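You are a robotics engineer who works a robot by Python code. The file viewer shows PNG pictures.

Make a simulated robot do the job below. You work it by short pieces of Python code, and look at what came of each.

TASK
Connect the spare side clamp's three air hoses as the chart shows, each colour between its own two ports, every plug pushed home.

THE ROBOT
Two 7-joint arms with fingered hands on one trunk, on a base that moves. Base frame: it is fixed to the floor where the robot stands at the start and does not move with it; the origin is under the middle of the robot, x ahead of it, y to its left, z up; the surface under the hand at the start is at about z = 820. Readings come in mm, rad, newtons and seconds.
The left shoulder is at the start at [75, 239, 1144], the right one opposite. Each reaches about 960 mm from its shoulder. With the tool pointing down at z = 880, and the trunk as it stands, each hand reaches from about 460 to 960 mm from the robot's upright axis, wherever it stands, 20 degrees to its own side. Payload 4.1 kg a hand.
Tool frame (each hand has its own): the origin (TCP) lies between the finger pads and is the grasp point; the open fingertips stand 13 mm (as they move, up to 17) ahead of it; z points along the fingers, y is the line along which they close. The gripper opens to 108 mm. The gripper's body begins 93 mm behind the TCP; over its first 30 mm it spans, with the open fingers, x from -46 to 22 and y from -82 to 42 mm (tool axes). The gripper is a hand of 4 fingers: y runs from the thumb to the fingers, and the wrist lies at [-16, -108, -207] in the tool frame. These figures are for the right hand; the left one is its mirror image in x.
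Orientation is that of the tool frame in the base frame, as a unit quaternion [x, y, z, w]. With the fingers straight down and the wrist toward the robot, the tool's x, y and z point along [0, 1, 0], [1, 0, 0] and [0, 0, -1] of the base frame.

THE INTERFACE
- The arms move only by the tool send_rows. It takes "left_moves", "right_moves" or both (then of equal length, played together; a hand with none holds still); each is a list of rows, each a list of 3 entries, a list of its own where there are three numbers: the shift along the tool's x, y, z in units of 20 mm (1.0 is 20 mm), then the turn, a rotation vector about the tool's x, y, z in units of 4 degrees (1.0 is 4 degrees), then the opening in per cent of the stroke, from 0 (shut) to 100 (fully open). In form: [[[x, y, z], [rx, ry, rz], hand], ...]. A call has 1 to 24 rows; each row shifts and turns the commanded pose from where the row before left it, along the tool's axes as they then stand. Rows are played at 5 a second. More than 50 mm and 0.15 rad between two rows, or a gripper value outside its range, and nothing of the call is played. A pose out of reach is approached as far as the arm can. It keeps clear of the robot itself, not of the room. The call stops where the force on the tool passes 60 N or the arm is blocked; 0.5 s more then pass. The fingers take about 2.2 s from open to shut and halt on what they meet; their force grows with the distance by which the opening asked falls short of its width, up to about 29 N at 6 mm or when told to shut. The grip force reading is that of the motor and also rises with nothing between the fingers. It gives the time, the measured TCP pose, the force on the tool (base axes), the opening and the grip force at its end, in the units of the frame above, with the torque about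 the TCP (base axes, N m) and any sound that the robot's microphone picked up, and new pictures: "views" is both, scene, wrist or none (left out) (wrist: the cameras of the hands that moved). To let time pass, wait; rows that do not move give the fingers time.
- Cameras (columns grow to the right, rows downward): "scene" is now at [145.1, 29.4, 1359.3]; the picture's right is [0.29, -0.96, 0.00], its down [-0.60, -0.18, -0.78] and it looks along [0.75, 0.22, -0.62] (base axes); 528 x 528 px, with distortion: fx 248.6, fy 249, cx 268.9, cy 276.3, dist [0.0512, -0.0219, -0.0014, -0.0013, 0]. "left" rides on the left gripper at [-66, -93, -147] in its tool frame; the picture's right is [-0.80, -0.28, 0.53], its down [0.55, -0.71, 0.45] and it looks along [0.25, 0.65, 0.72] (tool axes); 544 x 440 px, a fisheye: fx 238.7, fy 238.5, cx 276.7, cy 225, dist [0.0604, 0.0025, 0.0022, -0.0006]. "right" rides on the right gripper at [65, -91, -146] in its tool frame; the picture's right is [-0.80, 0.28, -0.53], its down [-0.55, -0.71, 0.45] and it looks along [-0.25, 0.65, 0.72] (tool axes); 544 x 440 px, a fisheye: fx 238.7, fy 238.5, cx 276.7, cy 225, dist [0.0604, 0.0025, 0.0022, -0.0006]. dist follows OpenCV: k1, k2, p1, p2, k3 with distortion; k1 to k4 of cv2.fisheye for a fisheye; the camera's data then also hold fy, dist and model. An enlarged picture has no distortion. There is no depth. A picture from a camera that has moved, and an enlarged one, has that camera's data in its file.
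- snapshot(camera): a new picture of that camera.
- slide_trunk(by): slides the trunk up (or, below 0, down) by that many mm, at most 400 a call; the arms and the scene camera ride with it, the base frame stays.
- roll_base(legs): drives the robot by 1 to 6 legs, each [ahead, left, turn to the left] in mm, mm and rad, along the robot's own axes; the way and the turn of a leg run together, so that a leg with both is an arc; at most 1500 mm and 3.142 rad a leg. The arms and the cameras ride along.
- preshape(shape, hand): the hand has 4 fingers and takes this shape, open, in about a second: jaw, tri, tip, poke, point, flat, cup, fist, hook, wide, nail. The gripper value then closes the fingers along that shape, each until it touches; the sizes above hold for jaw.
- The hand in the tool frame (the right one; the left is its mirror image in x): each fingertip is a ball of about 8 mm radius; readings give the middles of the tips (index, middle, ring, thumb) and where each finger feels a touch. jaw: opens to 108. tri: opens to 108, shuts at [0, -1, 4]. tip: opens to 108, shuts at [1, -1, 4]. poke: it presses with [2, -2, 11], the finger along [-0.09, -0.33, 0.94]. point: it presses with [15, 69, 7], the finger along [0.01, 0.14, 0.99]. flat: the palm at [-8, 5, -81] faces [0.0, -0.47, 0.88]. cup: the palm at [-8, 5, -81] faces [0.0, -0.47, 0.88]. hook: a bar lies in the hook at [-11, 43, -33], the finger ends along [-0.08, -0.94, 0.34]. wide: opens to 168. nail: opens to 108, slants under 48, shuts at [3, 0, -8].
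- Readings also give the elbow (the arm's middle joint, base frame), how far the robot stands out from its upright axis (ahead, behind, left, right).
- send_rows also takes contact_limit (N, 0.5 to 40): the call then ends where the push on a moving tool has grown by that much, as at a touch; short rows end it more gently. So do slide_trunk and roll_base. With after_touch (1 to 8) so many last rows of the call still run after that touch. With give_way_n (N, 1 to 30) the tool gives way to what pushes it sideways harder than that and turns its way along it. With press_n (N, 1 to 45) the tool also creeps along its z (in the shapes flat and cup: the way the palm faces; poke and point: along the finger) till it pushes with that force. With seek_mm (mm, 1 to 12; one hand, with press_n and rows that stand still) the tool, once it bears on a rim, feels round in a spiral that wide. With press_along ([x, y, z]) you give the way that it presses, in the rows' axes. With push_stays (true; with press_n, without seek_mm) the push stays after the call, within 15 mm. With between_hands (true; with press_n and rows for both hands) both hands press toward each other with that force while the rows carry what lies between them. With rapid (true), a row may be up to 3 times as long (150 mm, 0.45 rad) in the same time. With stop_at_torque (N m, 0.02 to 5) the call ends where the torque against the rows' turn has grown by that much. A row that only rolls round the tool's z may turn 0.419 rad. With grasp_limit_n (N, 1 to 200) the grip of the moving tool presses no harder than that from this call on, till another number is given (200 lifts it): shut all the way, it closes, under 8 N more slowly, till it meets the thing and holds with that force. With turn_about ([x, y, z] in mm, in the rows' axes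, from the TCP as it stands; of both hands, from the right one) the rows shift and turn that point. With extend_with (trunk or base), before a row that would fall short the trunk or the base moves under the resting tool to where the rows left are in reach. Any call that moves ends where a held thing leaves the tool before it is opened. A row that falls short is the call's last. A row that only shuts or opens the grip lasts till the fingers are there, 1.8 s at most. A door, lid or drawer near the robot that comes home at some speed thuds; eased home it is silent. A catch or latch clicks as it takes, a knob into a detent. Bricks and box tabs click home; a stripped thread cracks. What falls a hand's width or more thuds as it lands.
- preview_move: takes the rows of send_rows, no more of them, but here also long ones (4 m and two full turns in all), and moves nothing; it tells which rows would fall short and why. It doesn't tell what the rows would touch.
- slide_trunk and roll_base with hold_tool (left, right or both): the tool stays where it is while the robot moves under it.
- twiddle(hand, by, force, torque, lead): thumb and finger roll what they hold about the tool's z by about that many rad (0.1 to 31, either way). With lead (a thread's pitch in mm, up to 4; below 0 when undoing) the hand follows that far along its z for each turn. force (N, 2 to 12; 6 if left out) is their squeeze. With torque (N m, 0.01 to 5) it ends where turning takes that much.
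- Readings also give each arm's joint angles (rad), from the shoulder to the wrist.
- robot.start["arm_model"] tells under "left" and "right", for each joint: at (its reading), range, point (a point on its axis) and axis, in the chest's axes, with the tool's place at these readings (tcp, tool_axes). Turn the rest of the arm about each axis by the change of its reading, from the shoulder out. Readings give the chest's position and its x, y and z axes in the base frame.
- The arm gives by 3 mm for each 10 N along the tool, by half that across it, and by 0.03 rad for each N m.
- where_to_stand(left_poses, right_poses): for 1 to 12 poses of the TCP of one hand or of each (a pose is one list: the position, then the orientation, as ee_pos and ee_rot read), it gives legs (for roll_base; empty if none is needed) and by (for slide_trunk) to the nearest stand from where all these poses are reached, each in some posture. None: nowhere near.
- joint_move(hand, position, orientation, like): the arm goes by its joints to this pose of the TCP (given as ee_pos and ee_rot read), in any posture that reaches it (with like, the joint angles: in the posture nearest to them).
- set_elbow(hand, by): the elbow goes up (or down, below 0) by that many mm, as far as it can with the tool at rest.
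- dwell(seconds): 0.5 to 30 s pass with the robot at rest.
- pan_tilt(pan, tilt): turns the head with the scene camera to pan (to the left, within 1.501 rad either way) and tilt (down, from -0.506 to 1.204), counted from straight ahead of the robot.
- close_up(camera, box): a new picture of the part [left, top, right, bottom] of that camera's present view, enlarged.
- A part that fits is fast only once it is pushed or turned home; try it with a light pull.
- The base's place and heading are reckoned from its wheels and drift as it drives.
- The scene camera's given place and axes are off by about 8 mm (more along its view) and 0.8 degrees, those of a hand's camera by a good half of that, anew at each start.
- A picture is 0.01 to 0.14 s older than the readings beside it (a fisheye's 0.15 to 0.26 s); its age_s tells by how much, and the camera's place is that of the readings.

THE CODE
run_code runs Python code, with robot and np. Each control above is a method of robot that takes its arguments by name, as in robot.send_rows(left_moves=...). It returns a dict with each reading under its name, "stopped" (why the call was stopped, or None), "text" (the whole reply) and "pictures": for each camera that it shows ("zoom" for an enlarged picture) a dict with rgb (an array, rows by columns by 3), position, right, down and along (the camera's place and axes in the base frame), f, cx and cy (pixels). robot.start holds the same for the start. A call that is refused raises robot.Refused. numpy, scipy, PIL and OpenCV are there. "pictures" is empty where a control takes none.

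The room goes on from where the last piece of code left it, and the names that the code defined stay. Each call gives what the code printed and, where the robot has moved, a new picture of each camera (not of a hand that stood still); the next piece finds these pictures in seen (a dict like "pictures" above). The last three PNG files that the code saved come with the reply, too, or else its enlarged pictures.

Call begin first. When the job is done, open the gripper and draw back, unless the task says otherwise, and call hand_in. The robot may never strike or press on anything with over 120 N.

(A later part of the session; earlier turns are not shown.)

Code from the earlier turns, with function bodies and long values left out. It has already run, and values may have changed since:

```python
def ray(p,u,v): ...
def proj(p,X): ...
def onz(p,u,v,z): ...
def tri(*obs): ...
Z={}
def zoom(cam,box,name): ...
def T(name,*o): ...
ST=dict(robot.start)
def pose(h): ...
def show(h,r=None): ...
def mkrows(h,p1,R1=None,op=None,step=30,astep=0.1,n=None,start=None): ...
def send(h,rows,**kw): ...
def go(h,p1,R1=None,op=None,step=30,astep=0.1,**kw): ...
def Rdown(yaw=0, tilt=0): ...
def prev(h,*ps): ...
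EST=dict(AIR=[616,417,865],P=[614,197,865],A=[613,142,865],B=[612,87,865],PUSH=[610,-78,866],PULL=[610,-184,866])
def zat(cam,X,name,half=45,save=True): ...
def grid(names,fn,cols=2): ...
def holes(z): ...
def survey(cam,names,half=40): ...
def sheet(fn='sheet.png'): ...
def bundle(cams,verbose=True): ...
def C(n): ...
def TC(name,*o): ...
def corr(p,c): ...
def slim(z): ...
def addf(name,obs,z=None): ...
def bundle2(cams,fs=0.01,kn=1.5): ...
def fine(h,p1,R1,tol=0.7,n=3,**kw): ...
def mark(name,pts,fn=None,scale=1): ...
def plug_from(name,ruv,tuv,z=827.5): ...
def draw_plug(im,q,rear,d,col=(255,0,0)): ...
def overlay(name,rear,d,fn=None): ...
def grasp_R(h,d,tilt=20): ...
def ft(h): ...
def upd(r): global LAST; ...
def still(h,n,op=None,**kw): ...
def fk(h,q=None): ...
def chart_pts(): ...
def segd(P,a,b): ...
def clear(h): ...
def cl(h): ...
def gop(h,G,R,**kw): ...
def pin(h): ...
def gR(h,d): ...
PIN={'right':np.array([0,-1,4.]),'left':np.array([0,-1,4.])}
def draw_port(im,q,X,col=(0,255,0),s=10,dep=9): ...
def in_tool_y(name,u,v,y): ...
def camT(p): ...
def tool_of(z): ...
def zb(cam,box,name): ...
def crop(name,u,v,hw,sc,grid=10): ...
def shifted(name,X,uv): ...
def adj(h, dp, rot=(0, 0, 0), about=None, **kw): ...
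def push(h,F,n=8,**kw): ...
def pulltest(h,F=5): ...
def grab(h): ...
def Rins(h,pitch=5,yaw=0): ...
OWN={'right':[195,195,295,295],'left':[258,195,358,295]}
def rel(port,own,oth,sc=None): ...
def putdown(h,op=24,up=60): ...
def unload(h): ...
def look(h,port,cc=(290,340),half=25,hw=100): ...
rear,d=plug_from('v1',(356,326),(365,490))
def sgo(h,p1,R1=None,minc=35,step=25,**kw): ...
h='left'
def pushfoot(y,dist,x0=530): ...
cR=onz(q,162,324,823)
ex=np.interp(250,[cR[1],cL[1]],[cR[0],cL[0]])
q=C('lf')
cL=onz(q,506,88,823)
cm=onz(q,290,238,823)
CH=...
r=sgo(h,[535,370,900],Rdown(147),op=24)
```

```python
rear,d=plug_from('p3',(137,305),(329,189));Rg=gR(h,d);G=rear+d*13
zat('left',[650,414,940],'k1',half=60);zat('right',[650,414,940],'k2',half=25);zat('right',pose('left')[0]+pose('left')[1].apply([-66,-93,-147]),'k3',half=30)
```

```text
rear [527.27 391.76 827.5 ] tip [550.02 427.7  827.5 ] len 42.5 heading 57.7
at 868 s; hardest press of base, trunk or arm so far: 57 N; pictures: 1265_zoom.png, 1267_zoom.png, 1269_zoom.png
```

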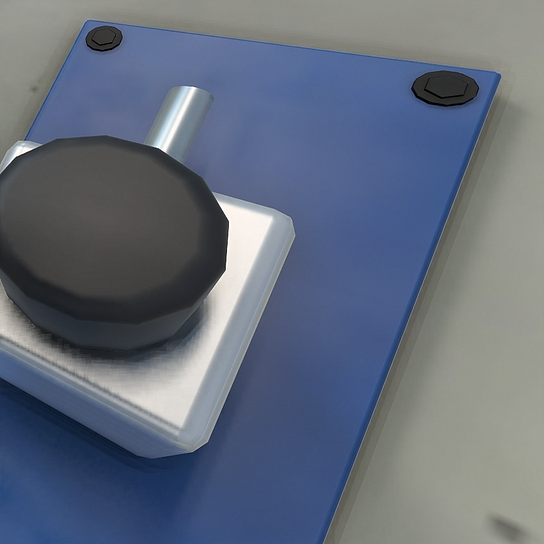

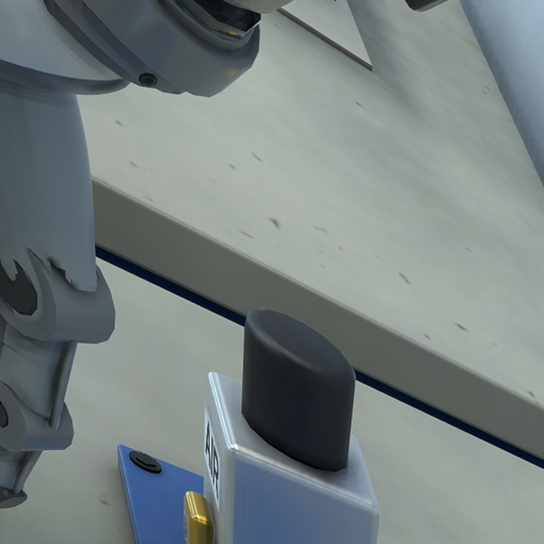

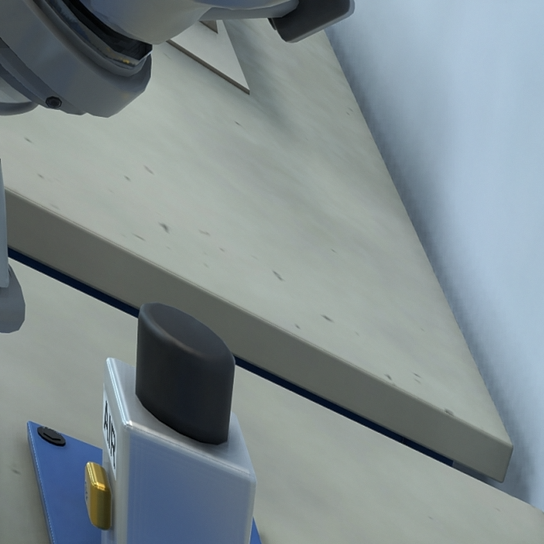

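```python
k=TC('knob top',('k1',108,225),('k2',300,342))
p,R=pose('left');cp=p+R.apply([-66,-93,-147]);o,w=ray(C('k3'),290,42);print('camera lens',cp,'housing corner',o+w*(cp[1]-o[1])/w[1],o+w*(cp[1]-15-o[1])/w[1])
print('lens at grasp',G+[0,0,1]-Rg.apply(PIN[h])+Rg.apply([-66,-93,-147]))
```

```text
knob top [643.64 413.73 946.38] [0.61 0.61]
camera lens [ 648.35  373.96 1048.41] housing corner [ 658.    373.96 1051.29] [ 654.43  358.96 1054.68]
lens at grasp [647.29 409.35 979.5 ]
at 868 s; hardest press of base, trunk or arm so far: 57 N; pictures: none, as the robot has not moved
```

```python
r=sgo(h,G+[0,0,22]-Rg.apply(PIN[h]),Rg,step=15);print(ST['left_elbow'],cl(h))
r=gop(h,G+[0,0,4],Rg,step=5,op=22,contact_limit=3);print(ST['left_elbow'],clear(h))
r=grab(h)
TIP=np.array([-30.3,-2.5,6.5]);Ri=Rins(h,4)
for p_,R_ in (([545,408,872],Rdown(130)),([556,413,876],Rdown(110)),(EST['AIR']+[-9,0,0]-Ri.apply(TIP),Ri)):
    if r['stopped'] or cl(h)[1]<20:print('halt');break
    r=go(h,p_,R_,step=15,astep=0.12);print(pose(h)[0],ST['left_elbow'],cl(h));ft(h)
look(h,'AIR',hw=60,half=20);print(proj(C('i1'),EST['AIR']),proj(C('c3'),EST['AIR']))
```

```text
[416.8, 425.5, 1318.0] ('fore', 86)
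[420.5, 420.1, 1300.1] {'upper': np.float64(146.65483508947258), 'fore': np.float64(81.35039366031381), 'wrist': np.float64(105.77187603730138), 'cam': np.float64(139.00720700935216), 'hand': np.float64(99.2794307881359)}
left p [536.9 403.2 833.9] axes [[-0.531, -0.847, -0.007], [-0.847, 0.531, -0.004], [0.007, 0.004, -1.0]] F [-0.3, 0.7, 7.5] M [0.01, -0.11, 0.07] open 22.9 gf 0.0 elbow [419.3, 416.2, 1301.7] stop None
  tips [-9.4, 19.7, 4.2] [0.2, -18.8, 3.2] touch [[-10.3, 20.7, 12.6], None, None, [-2.9, -22.9, 13.0]] meanF [0.12, 0.65, 6.12] open 22.9 gf 0.0
  tips [-10.4, 9.3, 3.7] [-0.1, -16.4, 4.5] touch [[-9.8, 3.9, 5.3], [9.4, 3.0, 4.3], None, [-0.4, -13.8, 7.3]] meanF [1.25, -0.83, 9.24] open 6.3 gf 14.0
  tips [-10.3, 9.6, 4.2] [0.2, -14.9, 4.2] touch [[-9.5, 4.0, 4.5], [8.9, 4.0, 5.2], None, [-0.9, -9.3, 5.0]] meanF None open 4.9 gf 8.5
[545.2 408.7 871.2] [420.3, 426.4, 1338.1] ('wrist', 84)
  tips [-10.3, 9.6, 4.2] [0.2, -14.9, 4.2] touch [[-10.1, 3.9, 5.8], [9.3, 4.2, 4.6], None, [0.0, -9.5, 4.9]] meanF None open 5.1 gf 8.0
[554.8 413.1 875.1] [422.3, 427.0, 1353.8] ('wrist', 67)
  tips [-10.3, 9.6, 4.2] [0.1, -16.8, 3.8] touch [[-10.3, 4.0, 5.4], [9.2, 4.0, 5.4], None, [-0.5, -10.0, 4.8]] meanF None open 5.0 gf 7.8
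[572.3 415.5 876.5] [413.3, 441.0, 1367.9] ('wrist', 36)
  tips [-10.3, 9.6, 4.2] [0.1, -16.8, 3.8] touch [[-10.2, 3.7, 5.1], [8.8, 3.7, 5.5], None, [-0.8, -10.1, 5.1]] meanF None open 5.0 gf 8.0
[374.87 396.04] [326.85 313.01]
at 879 s; hardest press of base, trunk or arm so far: 57 N; pictures: scene, left, o.png
```

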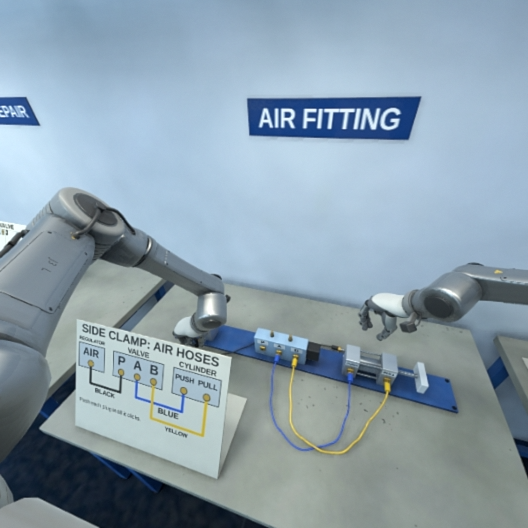

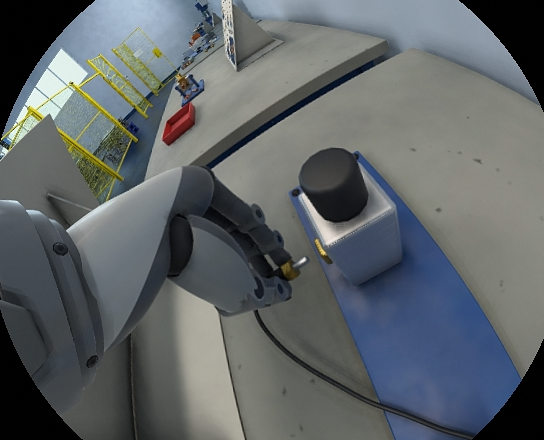

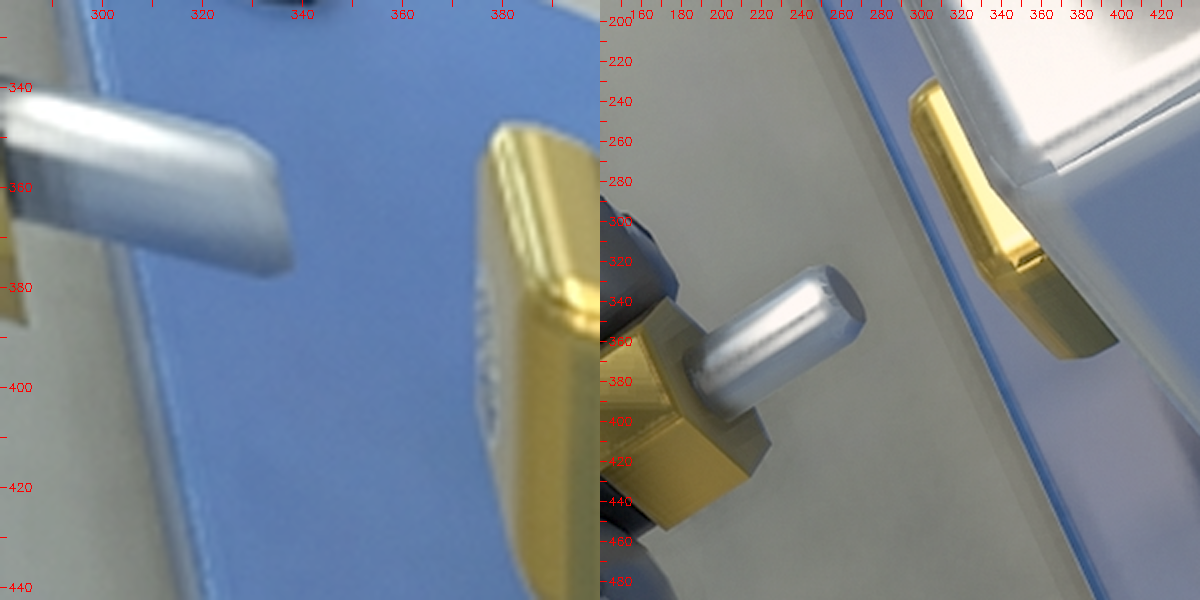

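```python
h='left'
off,dd=rel('AIR',[(332,305),(263,338),(194,381)],[(377,396),(335,365),(282,353)])
print(off,dd)
```

```text
tip-port [-10.21  -2.5    5.67] [0.36 0.36] base [-22.34  -2.36   4.05] [0.88 0.88] len 12.2 yaw -0.6 pitch up 7.6
tip in tool [-28.9   -4.24   1.94]
[-10.21  -2.5    5.67] [ 0.99 -0.01  0.13]
at 879 s; hardest press of base, trunk or arm so far: 57 N; pictures: none, as the robot has not moved
```

```python
look(h,'AIR',hw=60,half=20)
print(OWN)
show(h);ft(h)
```

```text
{'right': [195, 195, 295, 295], 'left': [258, 195, 358, 295]}
left p [572.3 415.5 876.5] axes [[-0.998, 0.006, -0.066], [0.006, 1.0, -0.004], [0.066, -0.004, -0.998]] F [-0.2, 0.5, 0.4] M [-0.01, -0.01, 0.01] open 5.0 gf 8.0 elbow [413.3, 441.0, 1367.9] stop None
  tips [-10.3, 9.6, 4.2] [0.1, -16.8, 3.8] touch [[-10.2, 3.7, 5.1], [8.8, 3.7, 5.5], None, [-0.8, -10.1, 5.1]] meanF None open 5.0 gf 8.0
at 879 s; hardest press of base, trunk or arm so far: 57 N; pictures: o.png
```

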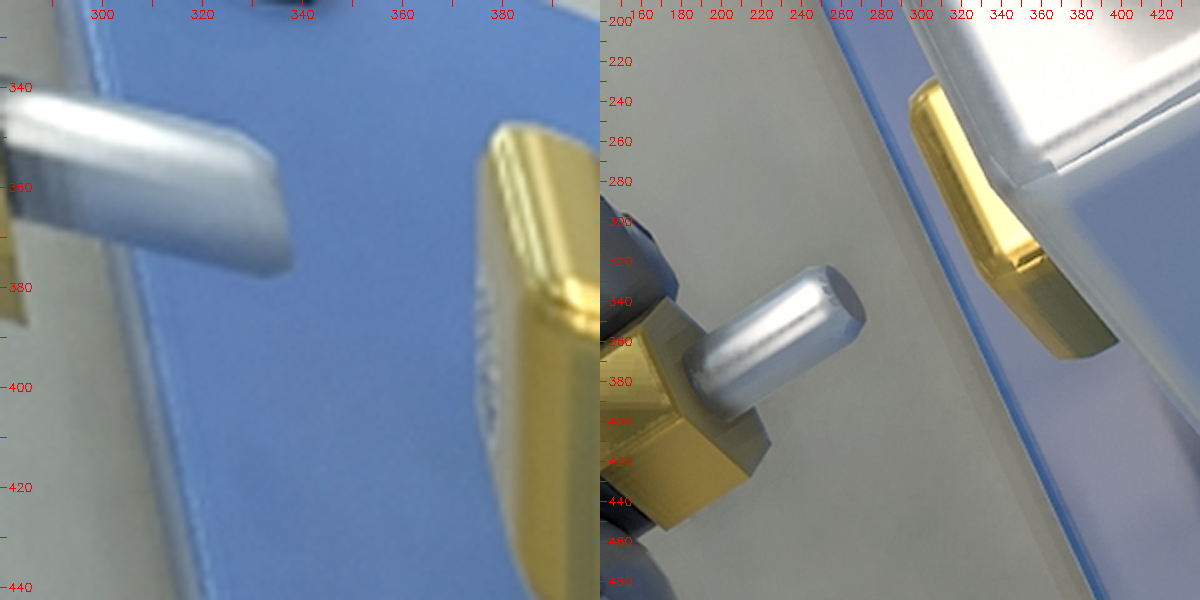

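```python
TIP=np.array([-28.9,-4.24,1.94])
r=adj(h,[6,2.4,-5.4],(0,3.5,0),step=4,contact_limit=3)
show(h);print(cl(h))
look(h,'AIR',hw=60,half=20)
```

```text
left p [576.6 417.8 872.4] axes [[-1.0, 0.002, -0.006], [0.002, 1.0, -0.004], [0.006, -0.004, -1.0]] F [0.8, -0.2, -0.4] M [-0.03, 0.01, 0.01] open 5.0 gf 8.7 elbow [417.7, 436.8, 1360.6] stop None
('wrist', 55)
at 880 s; hardest press of base, trunk or arm so far: 57 N; pictures: scene, left, o.png
```

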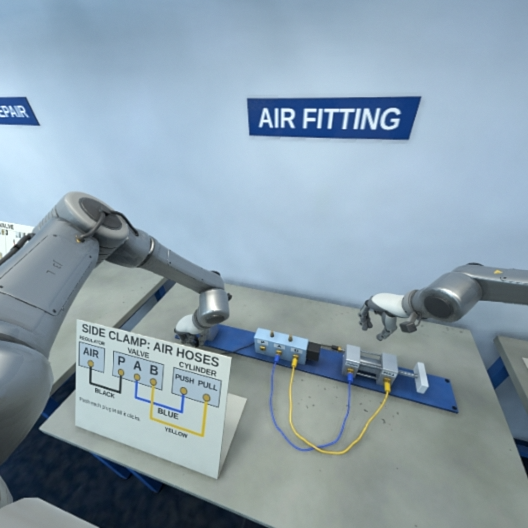

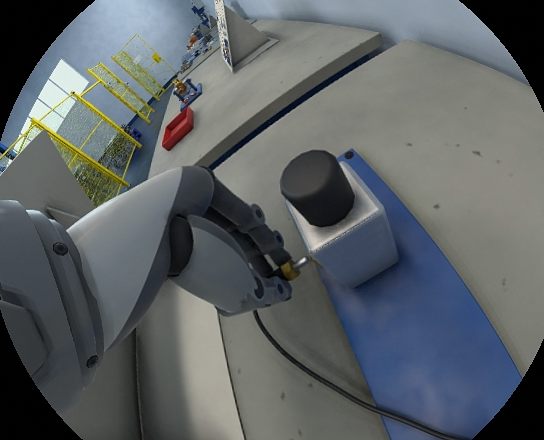

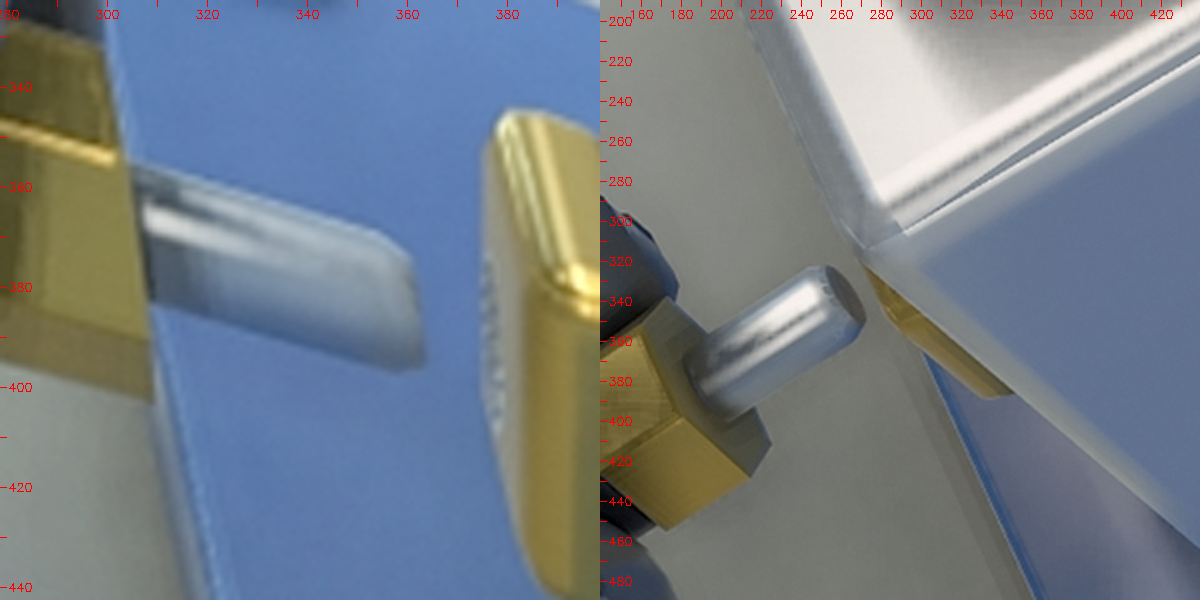

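```python
r=adj(h,[1,0,-0.5],step=2,contact_limit=3)
p0=pose(h)[0]
r=adj(h,[11,0,0],step=2,contact_limit=3)
print(pose(h)[0]-p0);show(h);ft(h)
look(h,'AIR',hw=60,half=20)
```

```text
STOPPED stopped in row 5 (left hand): the force on the tool changed by as much as was asked; the commanded pose now lies on the row's line, as far along as the tool got
[3.8 1.4 0.2]
left p [583.1 418.1 873.5] axes [[-1.0, 0.002, -0.006], [0.002, 1.0, -0.004], [0.006, -0.004, -1.0]] F [-1.7, -0.3, -0.2] M [0.0, -0.01, 0.02] open 5.1 gf 7.7 elbow [414.8, 435.0, 1357.9] stop stopped in row 5 (left hand): the force on the tool changed by as much as was asked; the commanded pose now lies on the row's line, as far along as the tool got
  tips [-10.0, 9.0, 4.2] [0.1, -16.8, 3.8] touch [[-9.6, 2.7, 5.1], [9.7, 4.5, 5.9], None, [0.3, -10.0, 5.0]] meanF None open 5.1 gf 7.7
at 883 s; hardest press of base, trunk or arm so far: 57 N; pictures: scene, left, o.png
```

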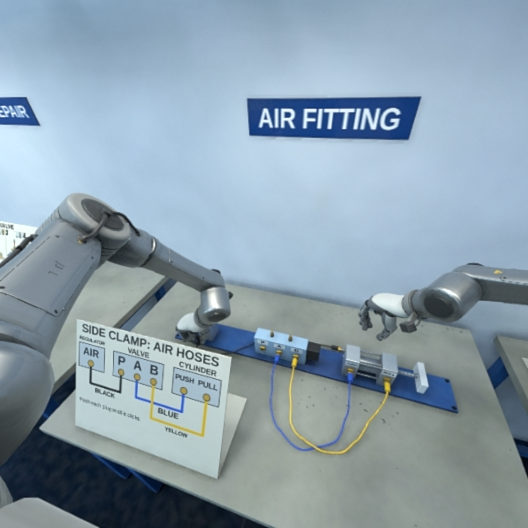

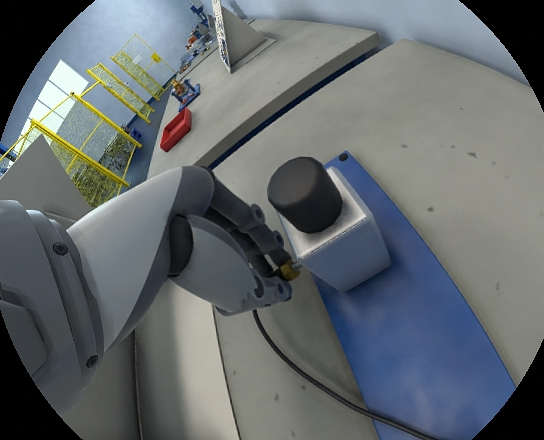

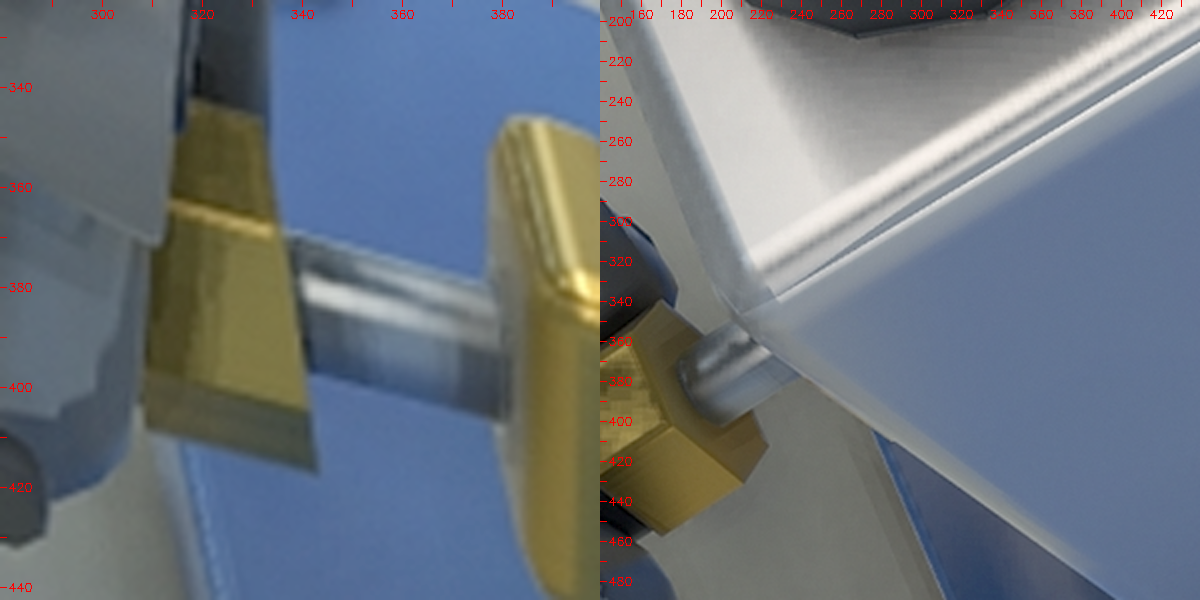

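```python
r=push(h,12,n=7,grasp_limit_n=20)
look(h,'AIR',hw=60,half=20)
```

```text
moved [ 3.  -1.4 -2. ] F [-10.8, -1.3, 1.7] None
  tips [-7.3, 8.2, 3.9] [-0.3, -14.4, 4.4] touch [[-8.2, 2.7, 5.3], [9.0, 3.4, 6.3], None, [0.3, -10.3, 5.7]] meanF [-8.55, -0.99, 0.96] open 4.4 gf 20.2
]
hardest press of base, trunk or arm so far: 57 N
stops so far: 1
at 885 s; hardest press of base, trunk or arm so far: 57 N; pictures: scene, o.png
```

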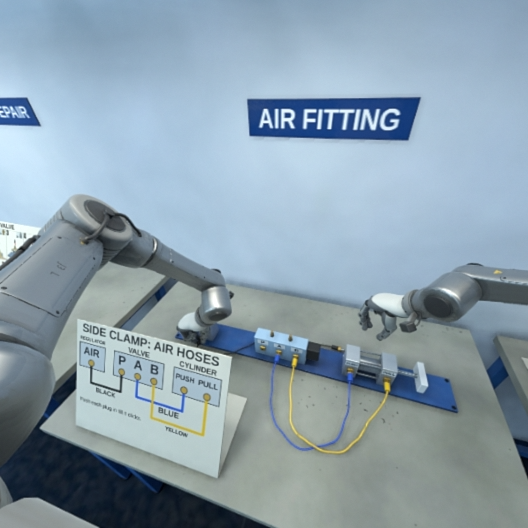

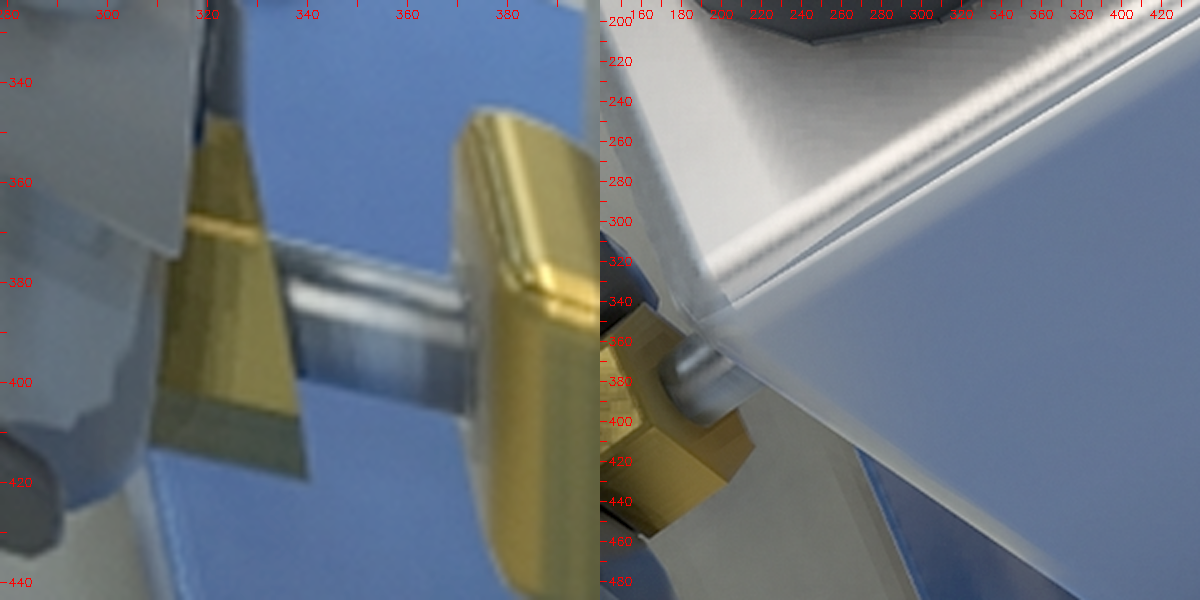

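```python
r=push(h,17,n=7,grasp_limit_n=200)
show(h)
look(h,'AIR',cc=(250,360),hw=60,half=20)
```

```text
moved [2.1 2.4 1.7] F [-17.5, 1.0, 2.3] None
  tips [-13.5, 7.5, 3.5] [-0.3, -14.4, 4.4] touch [[-13.0, 2.3, 4.0], [5.4, 1.9, 7.7], None, [-0.6, -10.7, 5.3]] meanF [-15.24, -0.67, 1.68] open 0.5 gf 28.9
]
hardest press of base, trunk or arm so far: 57 N
stops so far: 1
left p [588.2 419.1 873.2] axes [[-1.0, 0.002, 0.002], [0.002, 1.0, -0.002], [-0.002, -0.002, -1.0]] F [-17.5, 1.0, 2.3] M [-0.03, 0.11, 0.05] open 0.5 gf 28.9 elbow [419.9, 430.0, 1354.2] stop None
at 887 s; hardest press of base, trunk or arm so far: 57 N; pictures: scene, left, o.png
```

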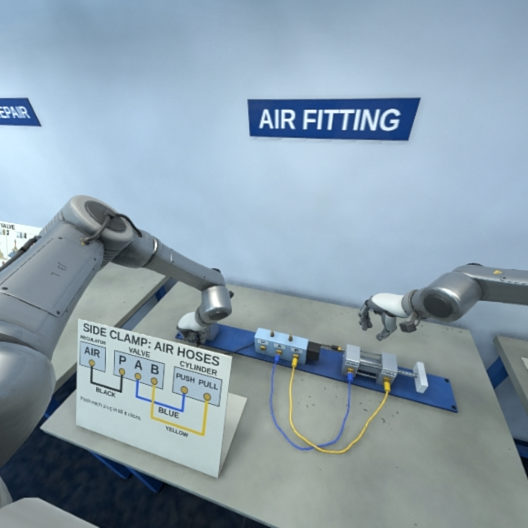

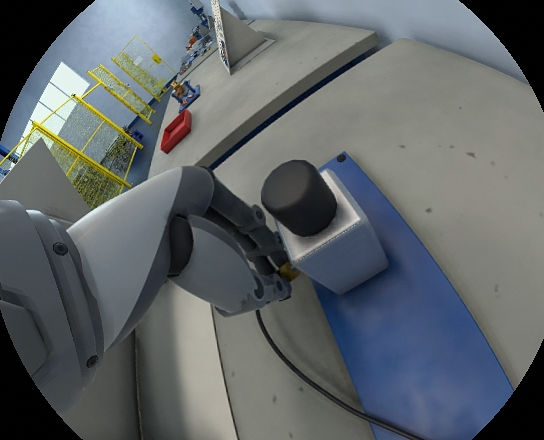

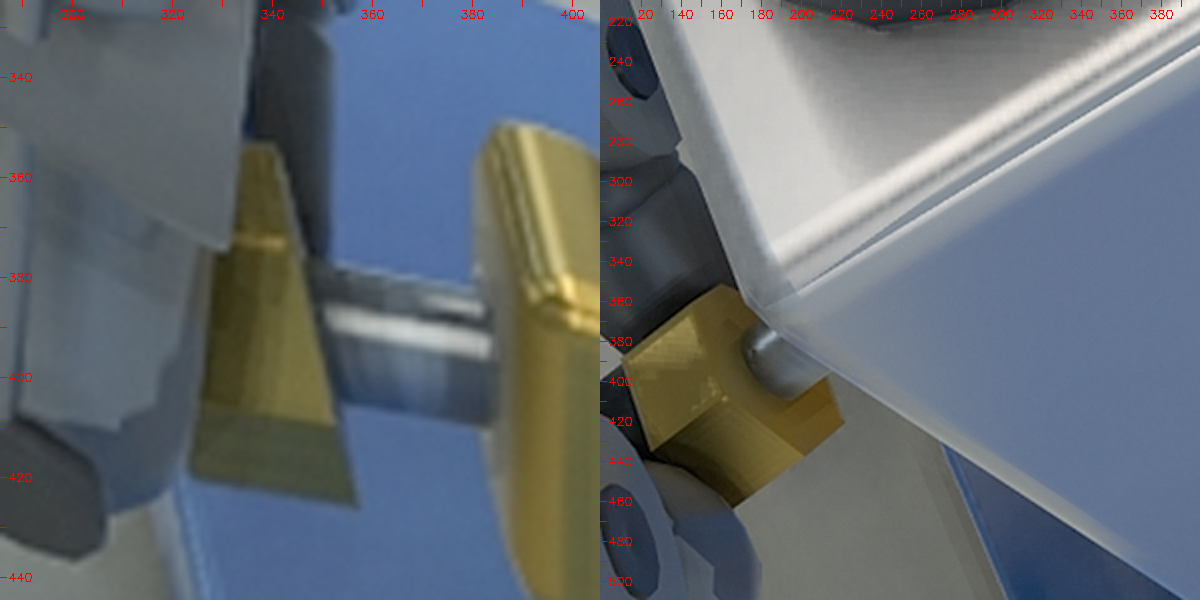

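```python
unload(h)
r=still(h,1,grasp_limit_n=10)
show(h);ft(h)
look(h,'AIR',cc=(200,380),hw=150,half=20)
```

```text
unloaded [-3.8, -0.2, 2.0] [586.4 418.  874.5]
left p [586.9 417.9 873.7] axes [[-1.0, 0.002, -0.006], [0.002, 1.0, -0.004], [0.006, -0.004, -1.0]] F [-2.3, -0.6, 3.5] M [0.04, 0.0, 0.03] open 3.9 gf 11.8 elbow [420.5, 431.8, 1353.6] stop None
  tips [-9.8, 9.1, 5.8] [0.2, -14.0, 3.1] touch [[-9.1, 3.7, 3.5], [9.8, 2.9, 9.1], None, [-1.0, -9.2, 6.2]] meanF [-4.39, 0.44, 2.6] open 3.9 gf 11.8
at 890 s; hardest press of base, trunk or arm so far: 57 N; pictures: scene, left, o.png
```

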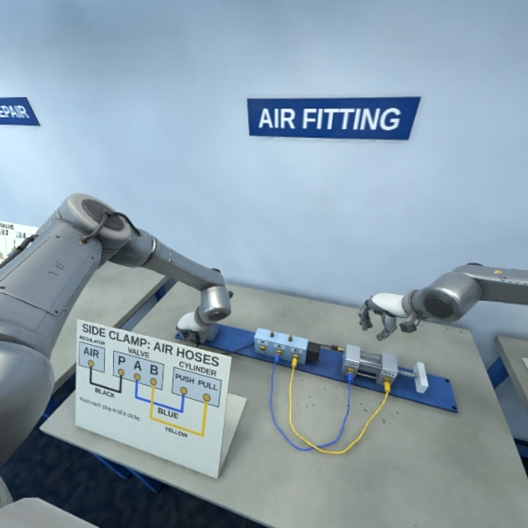

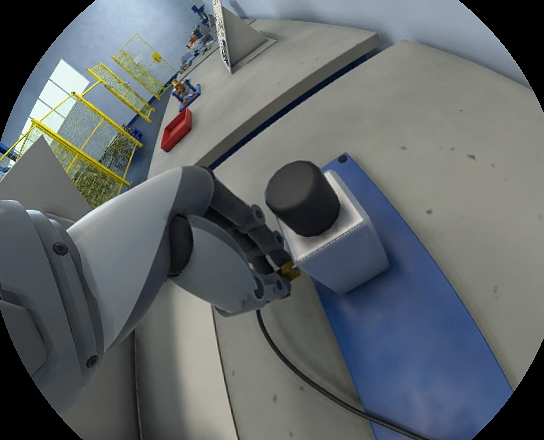

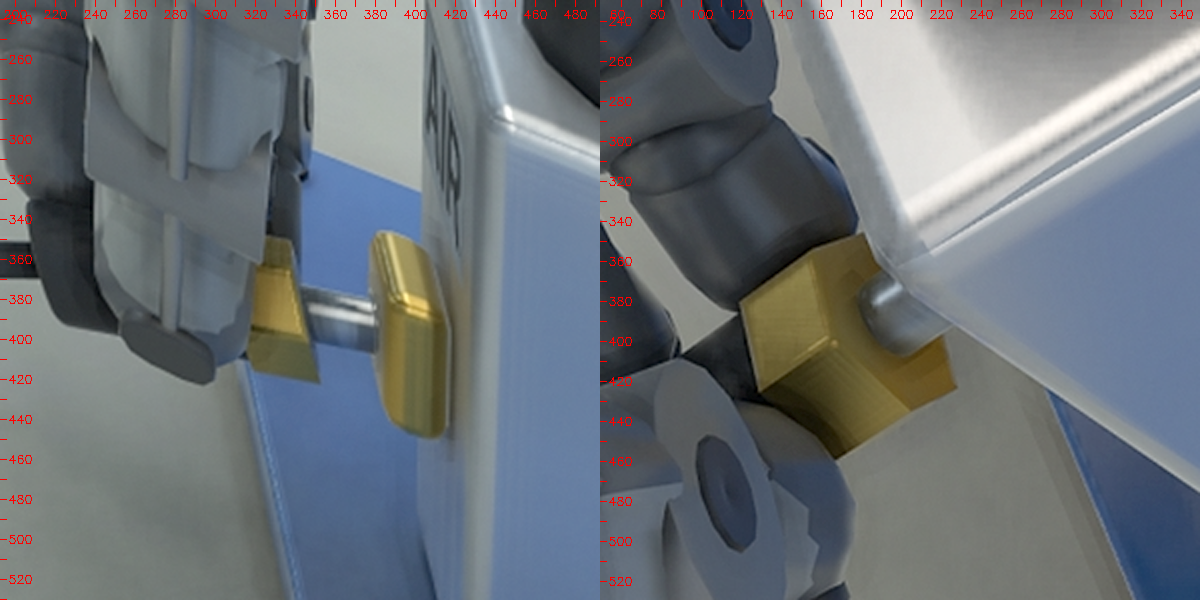

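```python
p,R=pose(h)
r=go(h,p+[0.3,-0.8,4],R,step=2,grasp_limit_n=10)
show(h);ft(h)
look(h,'AIR',cc=(200,380),hw=75,half=20)
```

```text
left p [587.8 418.4 875.5] axes [[-1.0, 0.002, -0.006], [0.002, 1.0, -0.004], [0.006, -0.004, -1.0]] F [-4.0, 0.3, -0.7] M [-0.02, 0.08, 0.01] open 3.9 gf 10.0 elbow [418.5, 433.9, 1356.4] stop None
  tips [-9.4, 9.3, 5.1] [0.1, -14.5, 4.0] touch [[-9.2, 4.4, 5.0], [8.1, 2.5, 7.4], None, [-0.6, -9.1, 5.6]] meanF None open 3.9 gf 10.0
at 891 s; hardest press of base, trunk or arm so far: 57 N; pictures: scene, o.png
```

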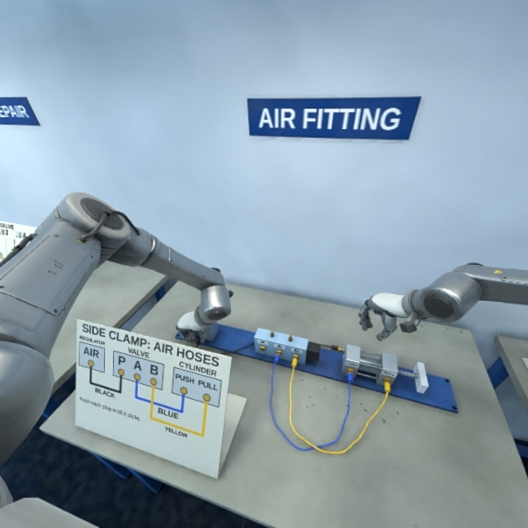

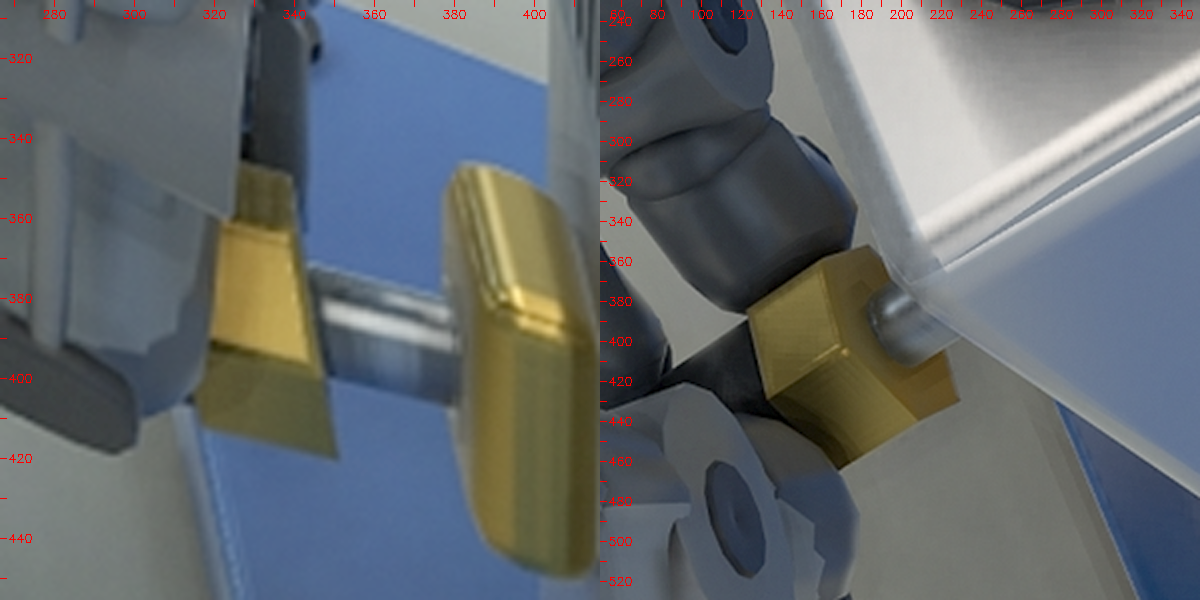

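```python
a=np.array(proj(C('i1'),EST['AIR']));b=np.array(proj(C('i1'),EST['AIR']+[-10,0,0]));print(a,a-b,(a-b)[1]/(a-b)[0])
p,R=pose(h)
r=go(h,p+[0.3,-0.5,1.5],R,step=2)
r=push(h,13,n=6,grasp_limit_n=16)
show(h)
look(h,'AIR',cc=(200,380),hw=75,half=20)
```

```text
[377.42 394.41] [43.66 15.78] 0.3615477127037797
moved [3.1 0.8 2.8] F [-7.3, 0.9, 6.1] None
  tips [-8.6, 8.1, 5.3] [-0.1, -12.1, 3.2] touch [[-9.7, 3.8, 7.3], [5.9, 4.2, 10.8], None, [-1.4, -8.9, 9.0]] meanF [-7.33, 0.83, 3.21] open 2.9 gf 4.7
]
hardest press of base, trunk or arm so far: 57 N
stops so far: 1
left p [591.  418.9 880.7] axes [[-1.0, 0.004, -0.006], [0.004, 1.0, -0.004], [0.006, -0.004, -1.0]] F [-7.3, 0.9, 6.1] M [-0.01, 0.04, -0.03] open 2.9 gf 4.7 elbow [417.4, 436.4, 1358.4] stop None
at 894 s; hardest press of base, trunk or arm so far: 57 N; pictures: scene, left, o.png
```

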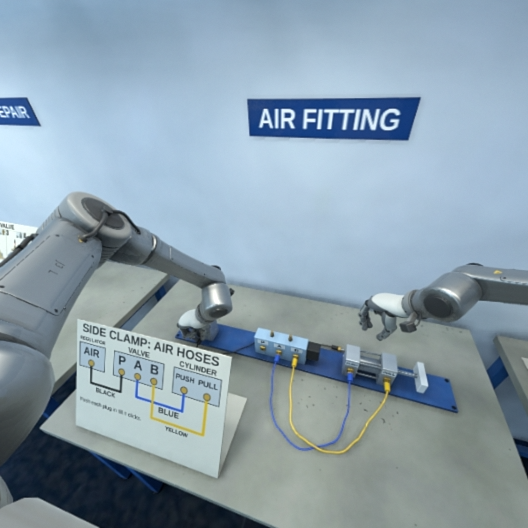

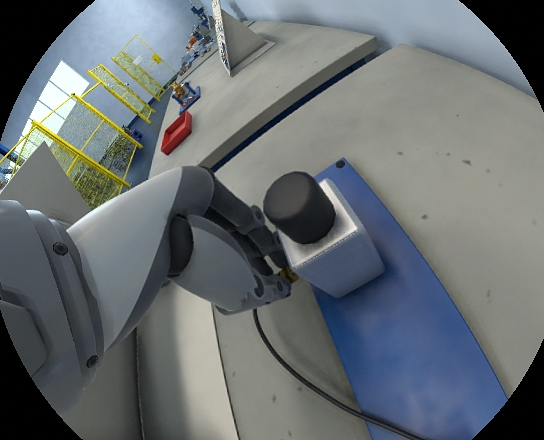

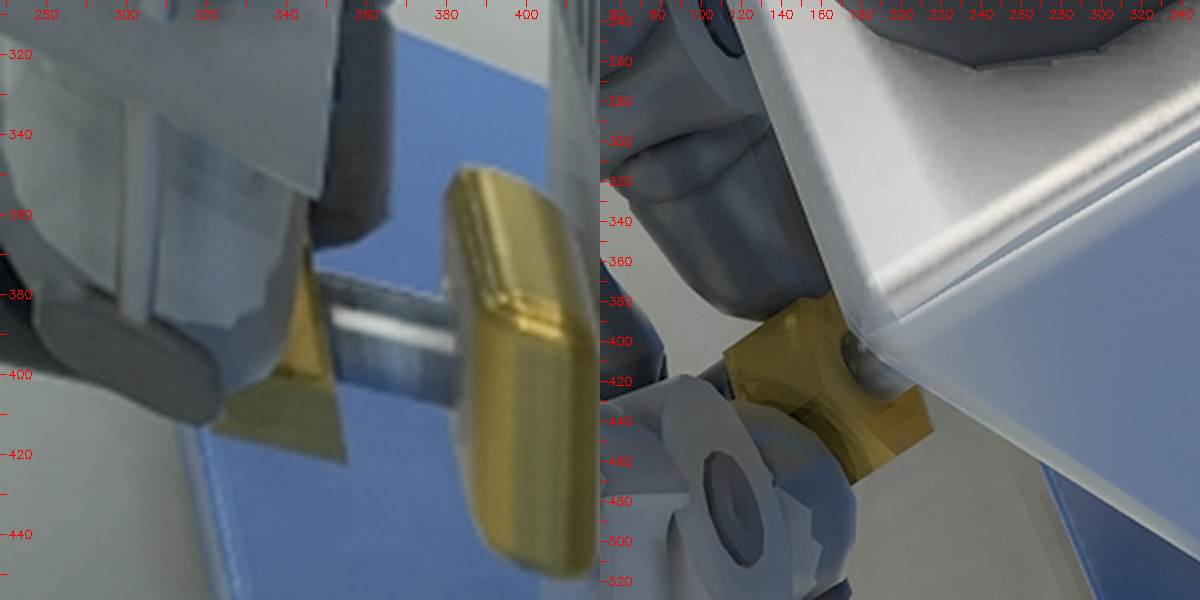

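```python
p,R=pose(h)
r=go(h,p+[-1.5,0,1],R,step=3,op=21)
r=still(h,1,op=21)
show(h)
look(h,'AIR',cc=(200,380),hw=150,half=20)
```

```text
left p [592.6 417.7 878.3] axes [[-1.0, 0.002, -0.008], [0.002, 1.0, -0.006], [0.008, -0.006, -1.0]] F [-0.4, -0.3, 0.6] M [0.02, -0.04, 0.0] open 22.5 gf 0.0 elbow [417.4, 434.5, 1357.8] stop None
at 896 s; hardest press of base, trunk or arm so far: 57 N; pictures: scene, left, o.png
```

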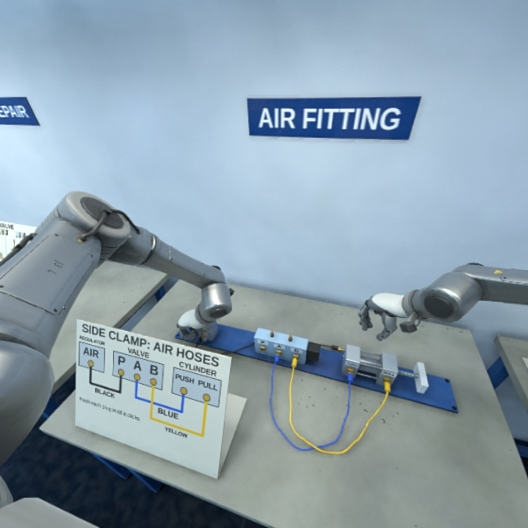

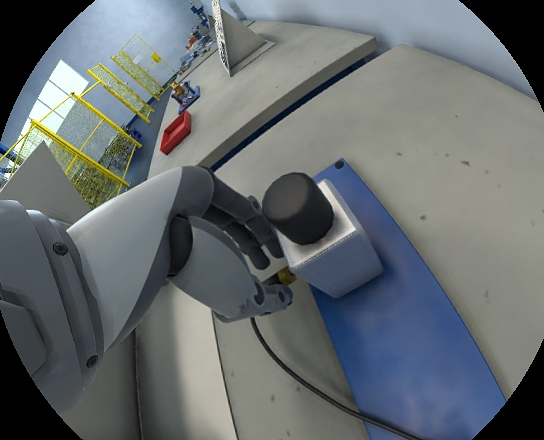

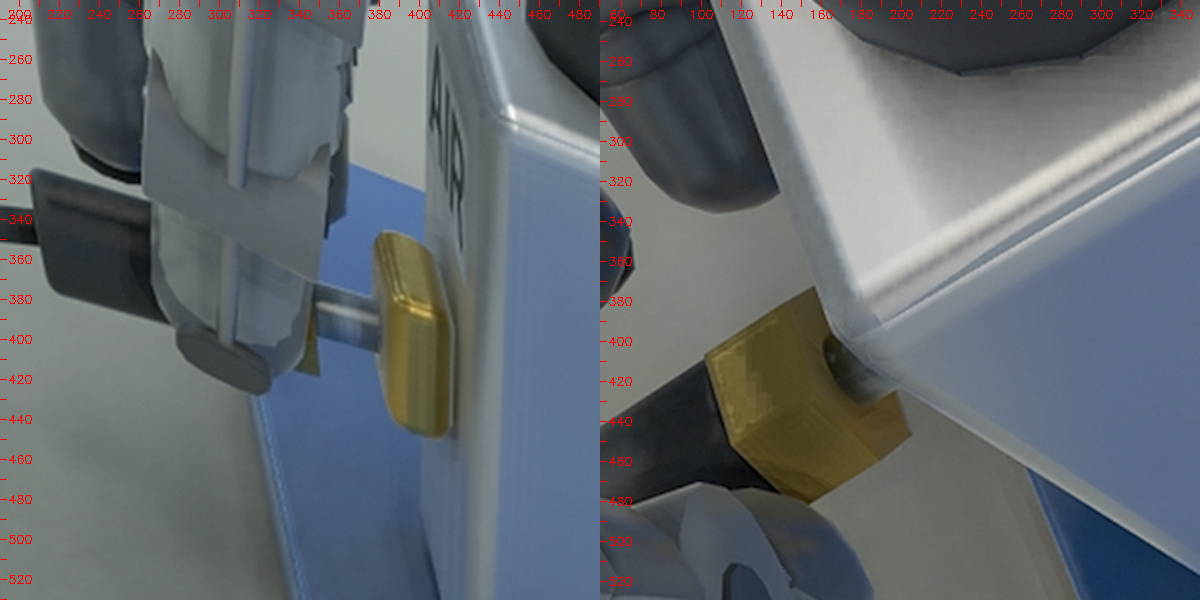

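```python
r=go(h,[585,415,878],Rins(h,1),step=5,contact_limit=3)
r=go(h,[585,414.5,871],Rins(h,1),step=4,contact_limit=3)
show(h)
look(h,'AIR',cc=(200,380),hw=150,half=20)
```

```text
left p [584.9 415.2 868.7] axes [[-1.0, 0.002, -0.016], [0.002, 1.0, 0.002], [0.016, 0.002, -1.0]] F [0.5, -0.4, -0.5] M [-0.02, -0.01, 0.0] open 22.5 gf 0.0 elbow [420.3, 429.2, 1355.8] stop None
at 898 s; hardest press of base, trunk or arm so far: 57 N; pictures: scene, left, o.png
```

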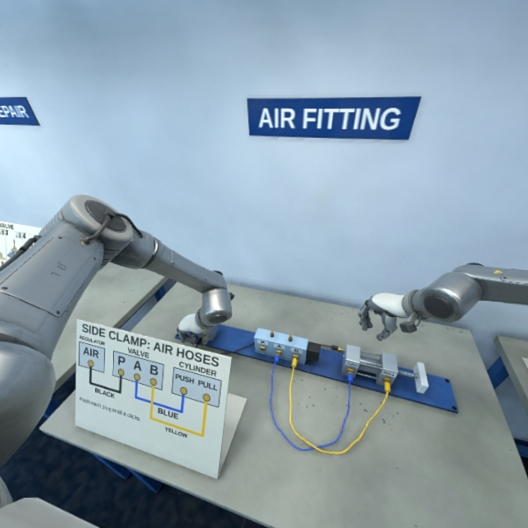

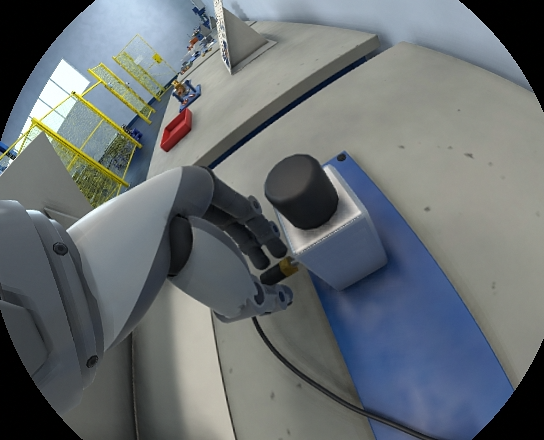

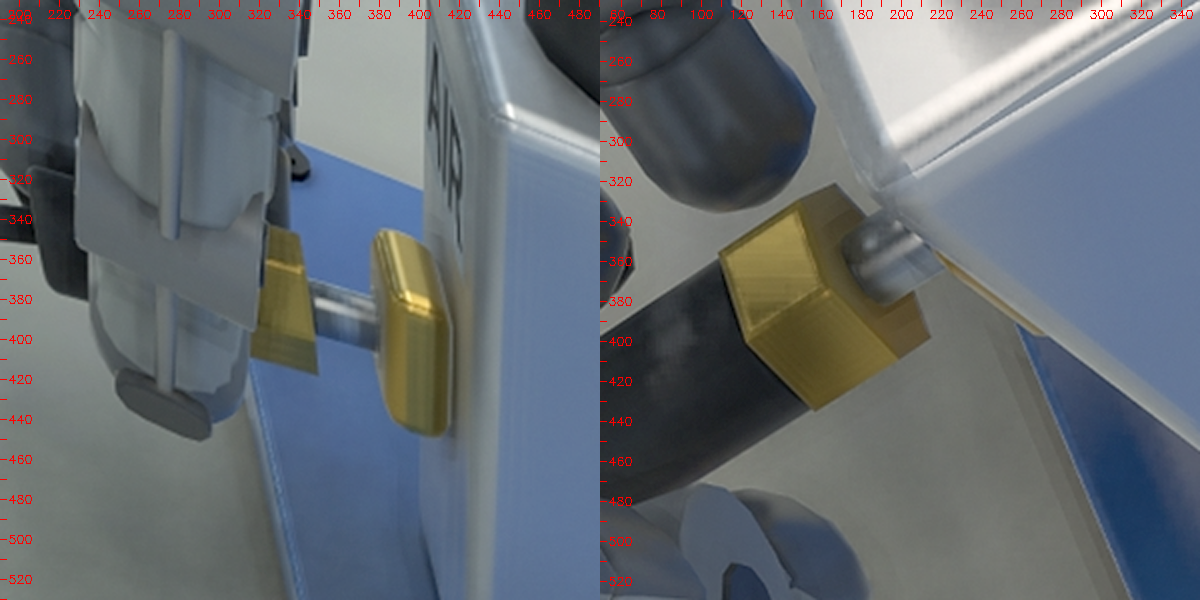

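```python
r=still(h,3,op=0,grasp_limit_n=200)
show(h);ft(h)
look(h,'AIR',cc=(200,380),hw=75,half=20)
```

```text
left p [587.  413.7 869.2] axes [[-1.0, 0.004, -0.018], [0.004, 1.0, 0.0], [0.018, -0.0, -1.0]] F [0.7, -3.3, 0.3] M [0.0, -0.02, -0.1] open 7.1 gf 29.0 elbow [421.9, 430.2, 1354.0] stop None
  tips [-7.9, 10.2, 4.5] [-0.7, -13.3, 2.7] touch [[-7.9, 5.7, 4.2], [12.3, 5.0, 3.6], None, [0.1, -7.8, 2.5]] meanF [0.28, -0.55, 0.11] open 7.1 gf 29.0
at 899 s; hardest press of base, trunk or arm so far: 57 N; pictures: scene, left, o.png
```

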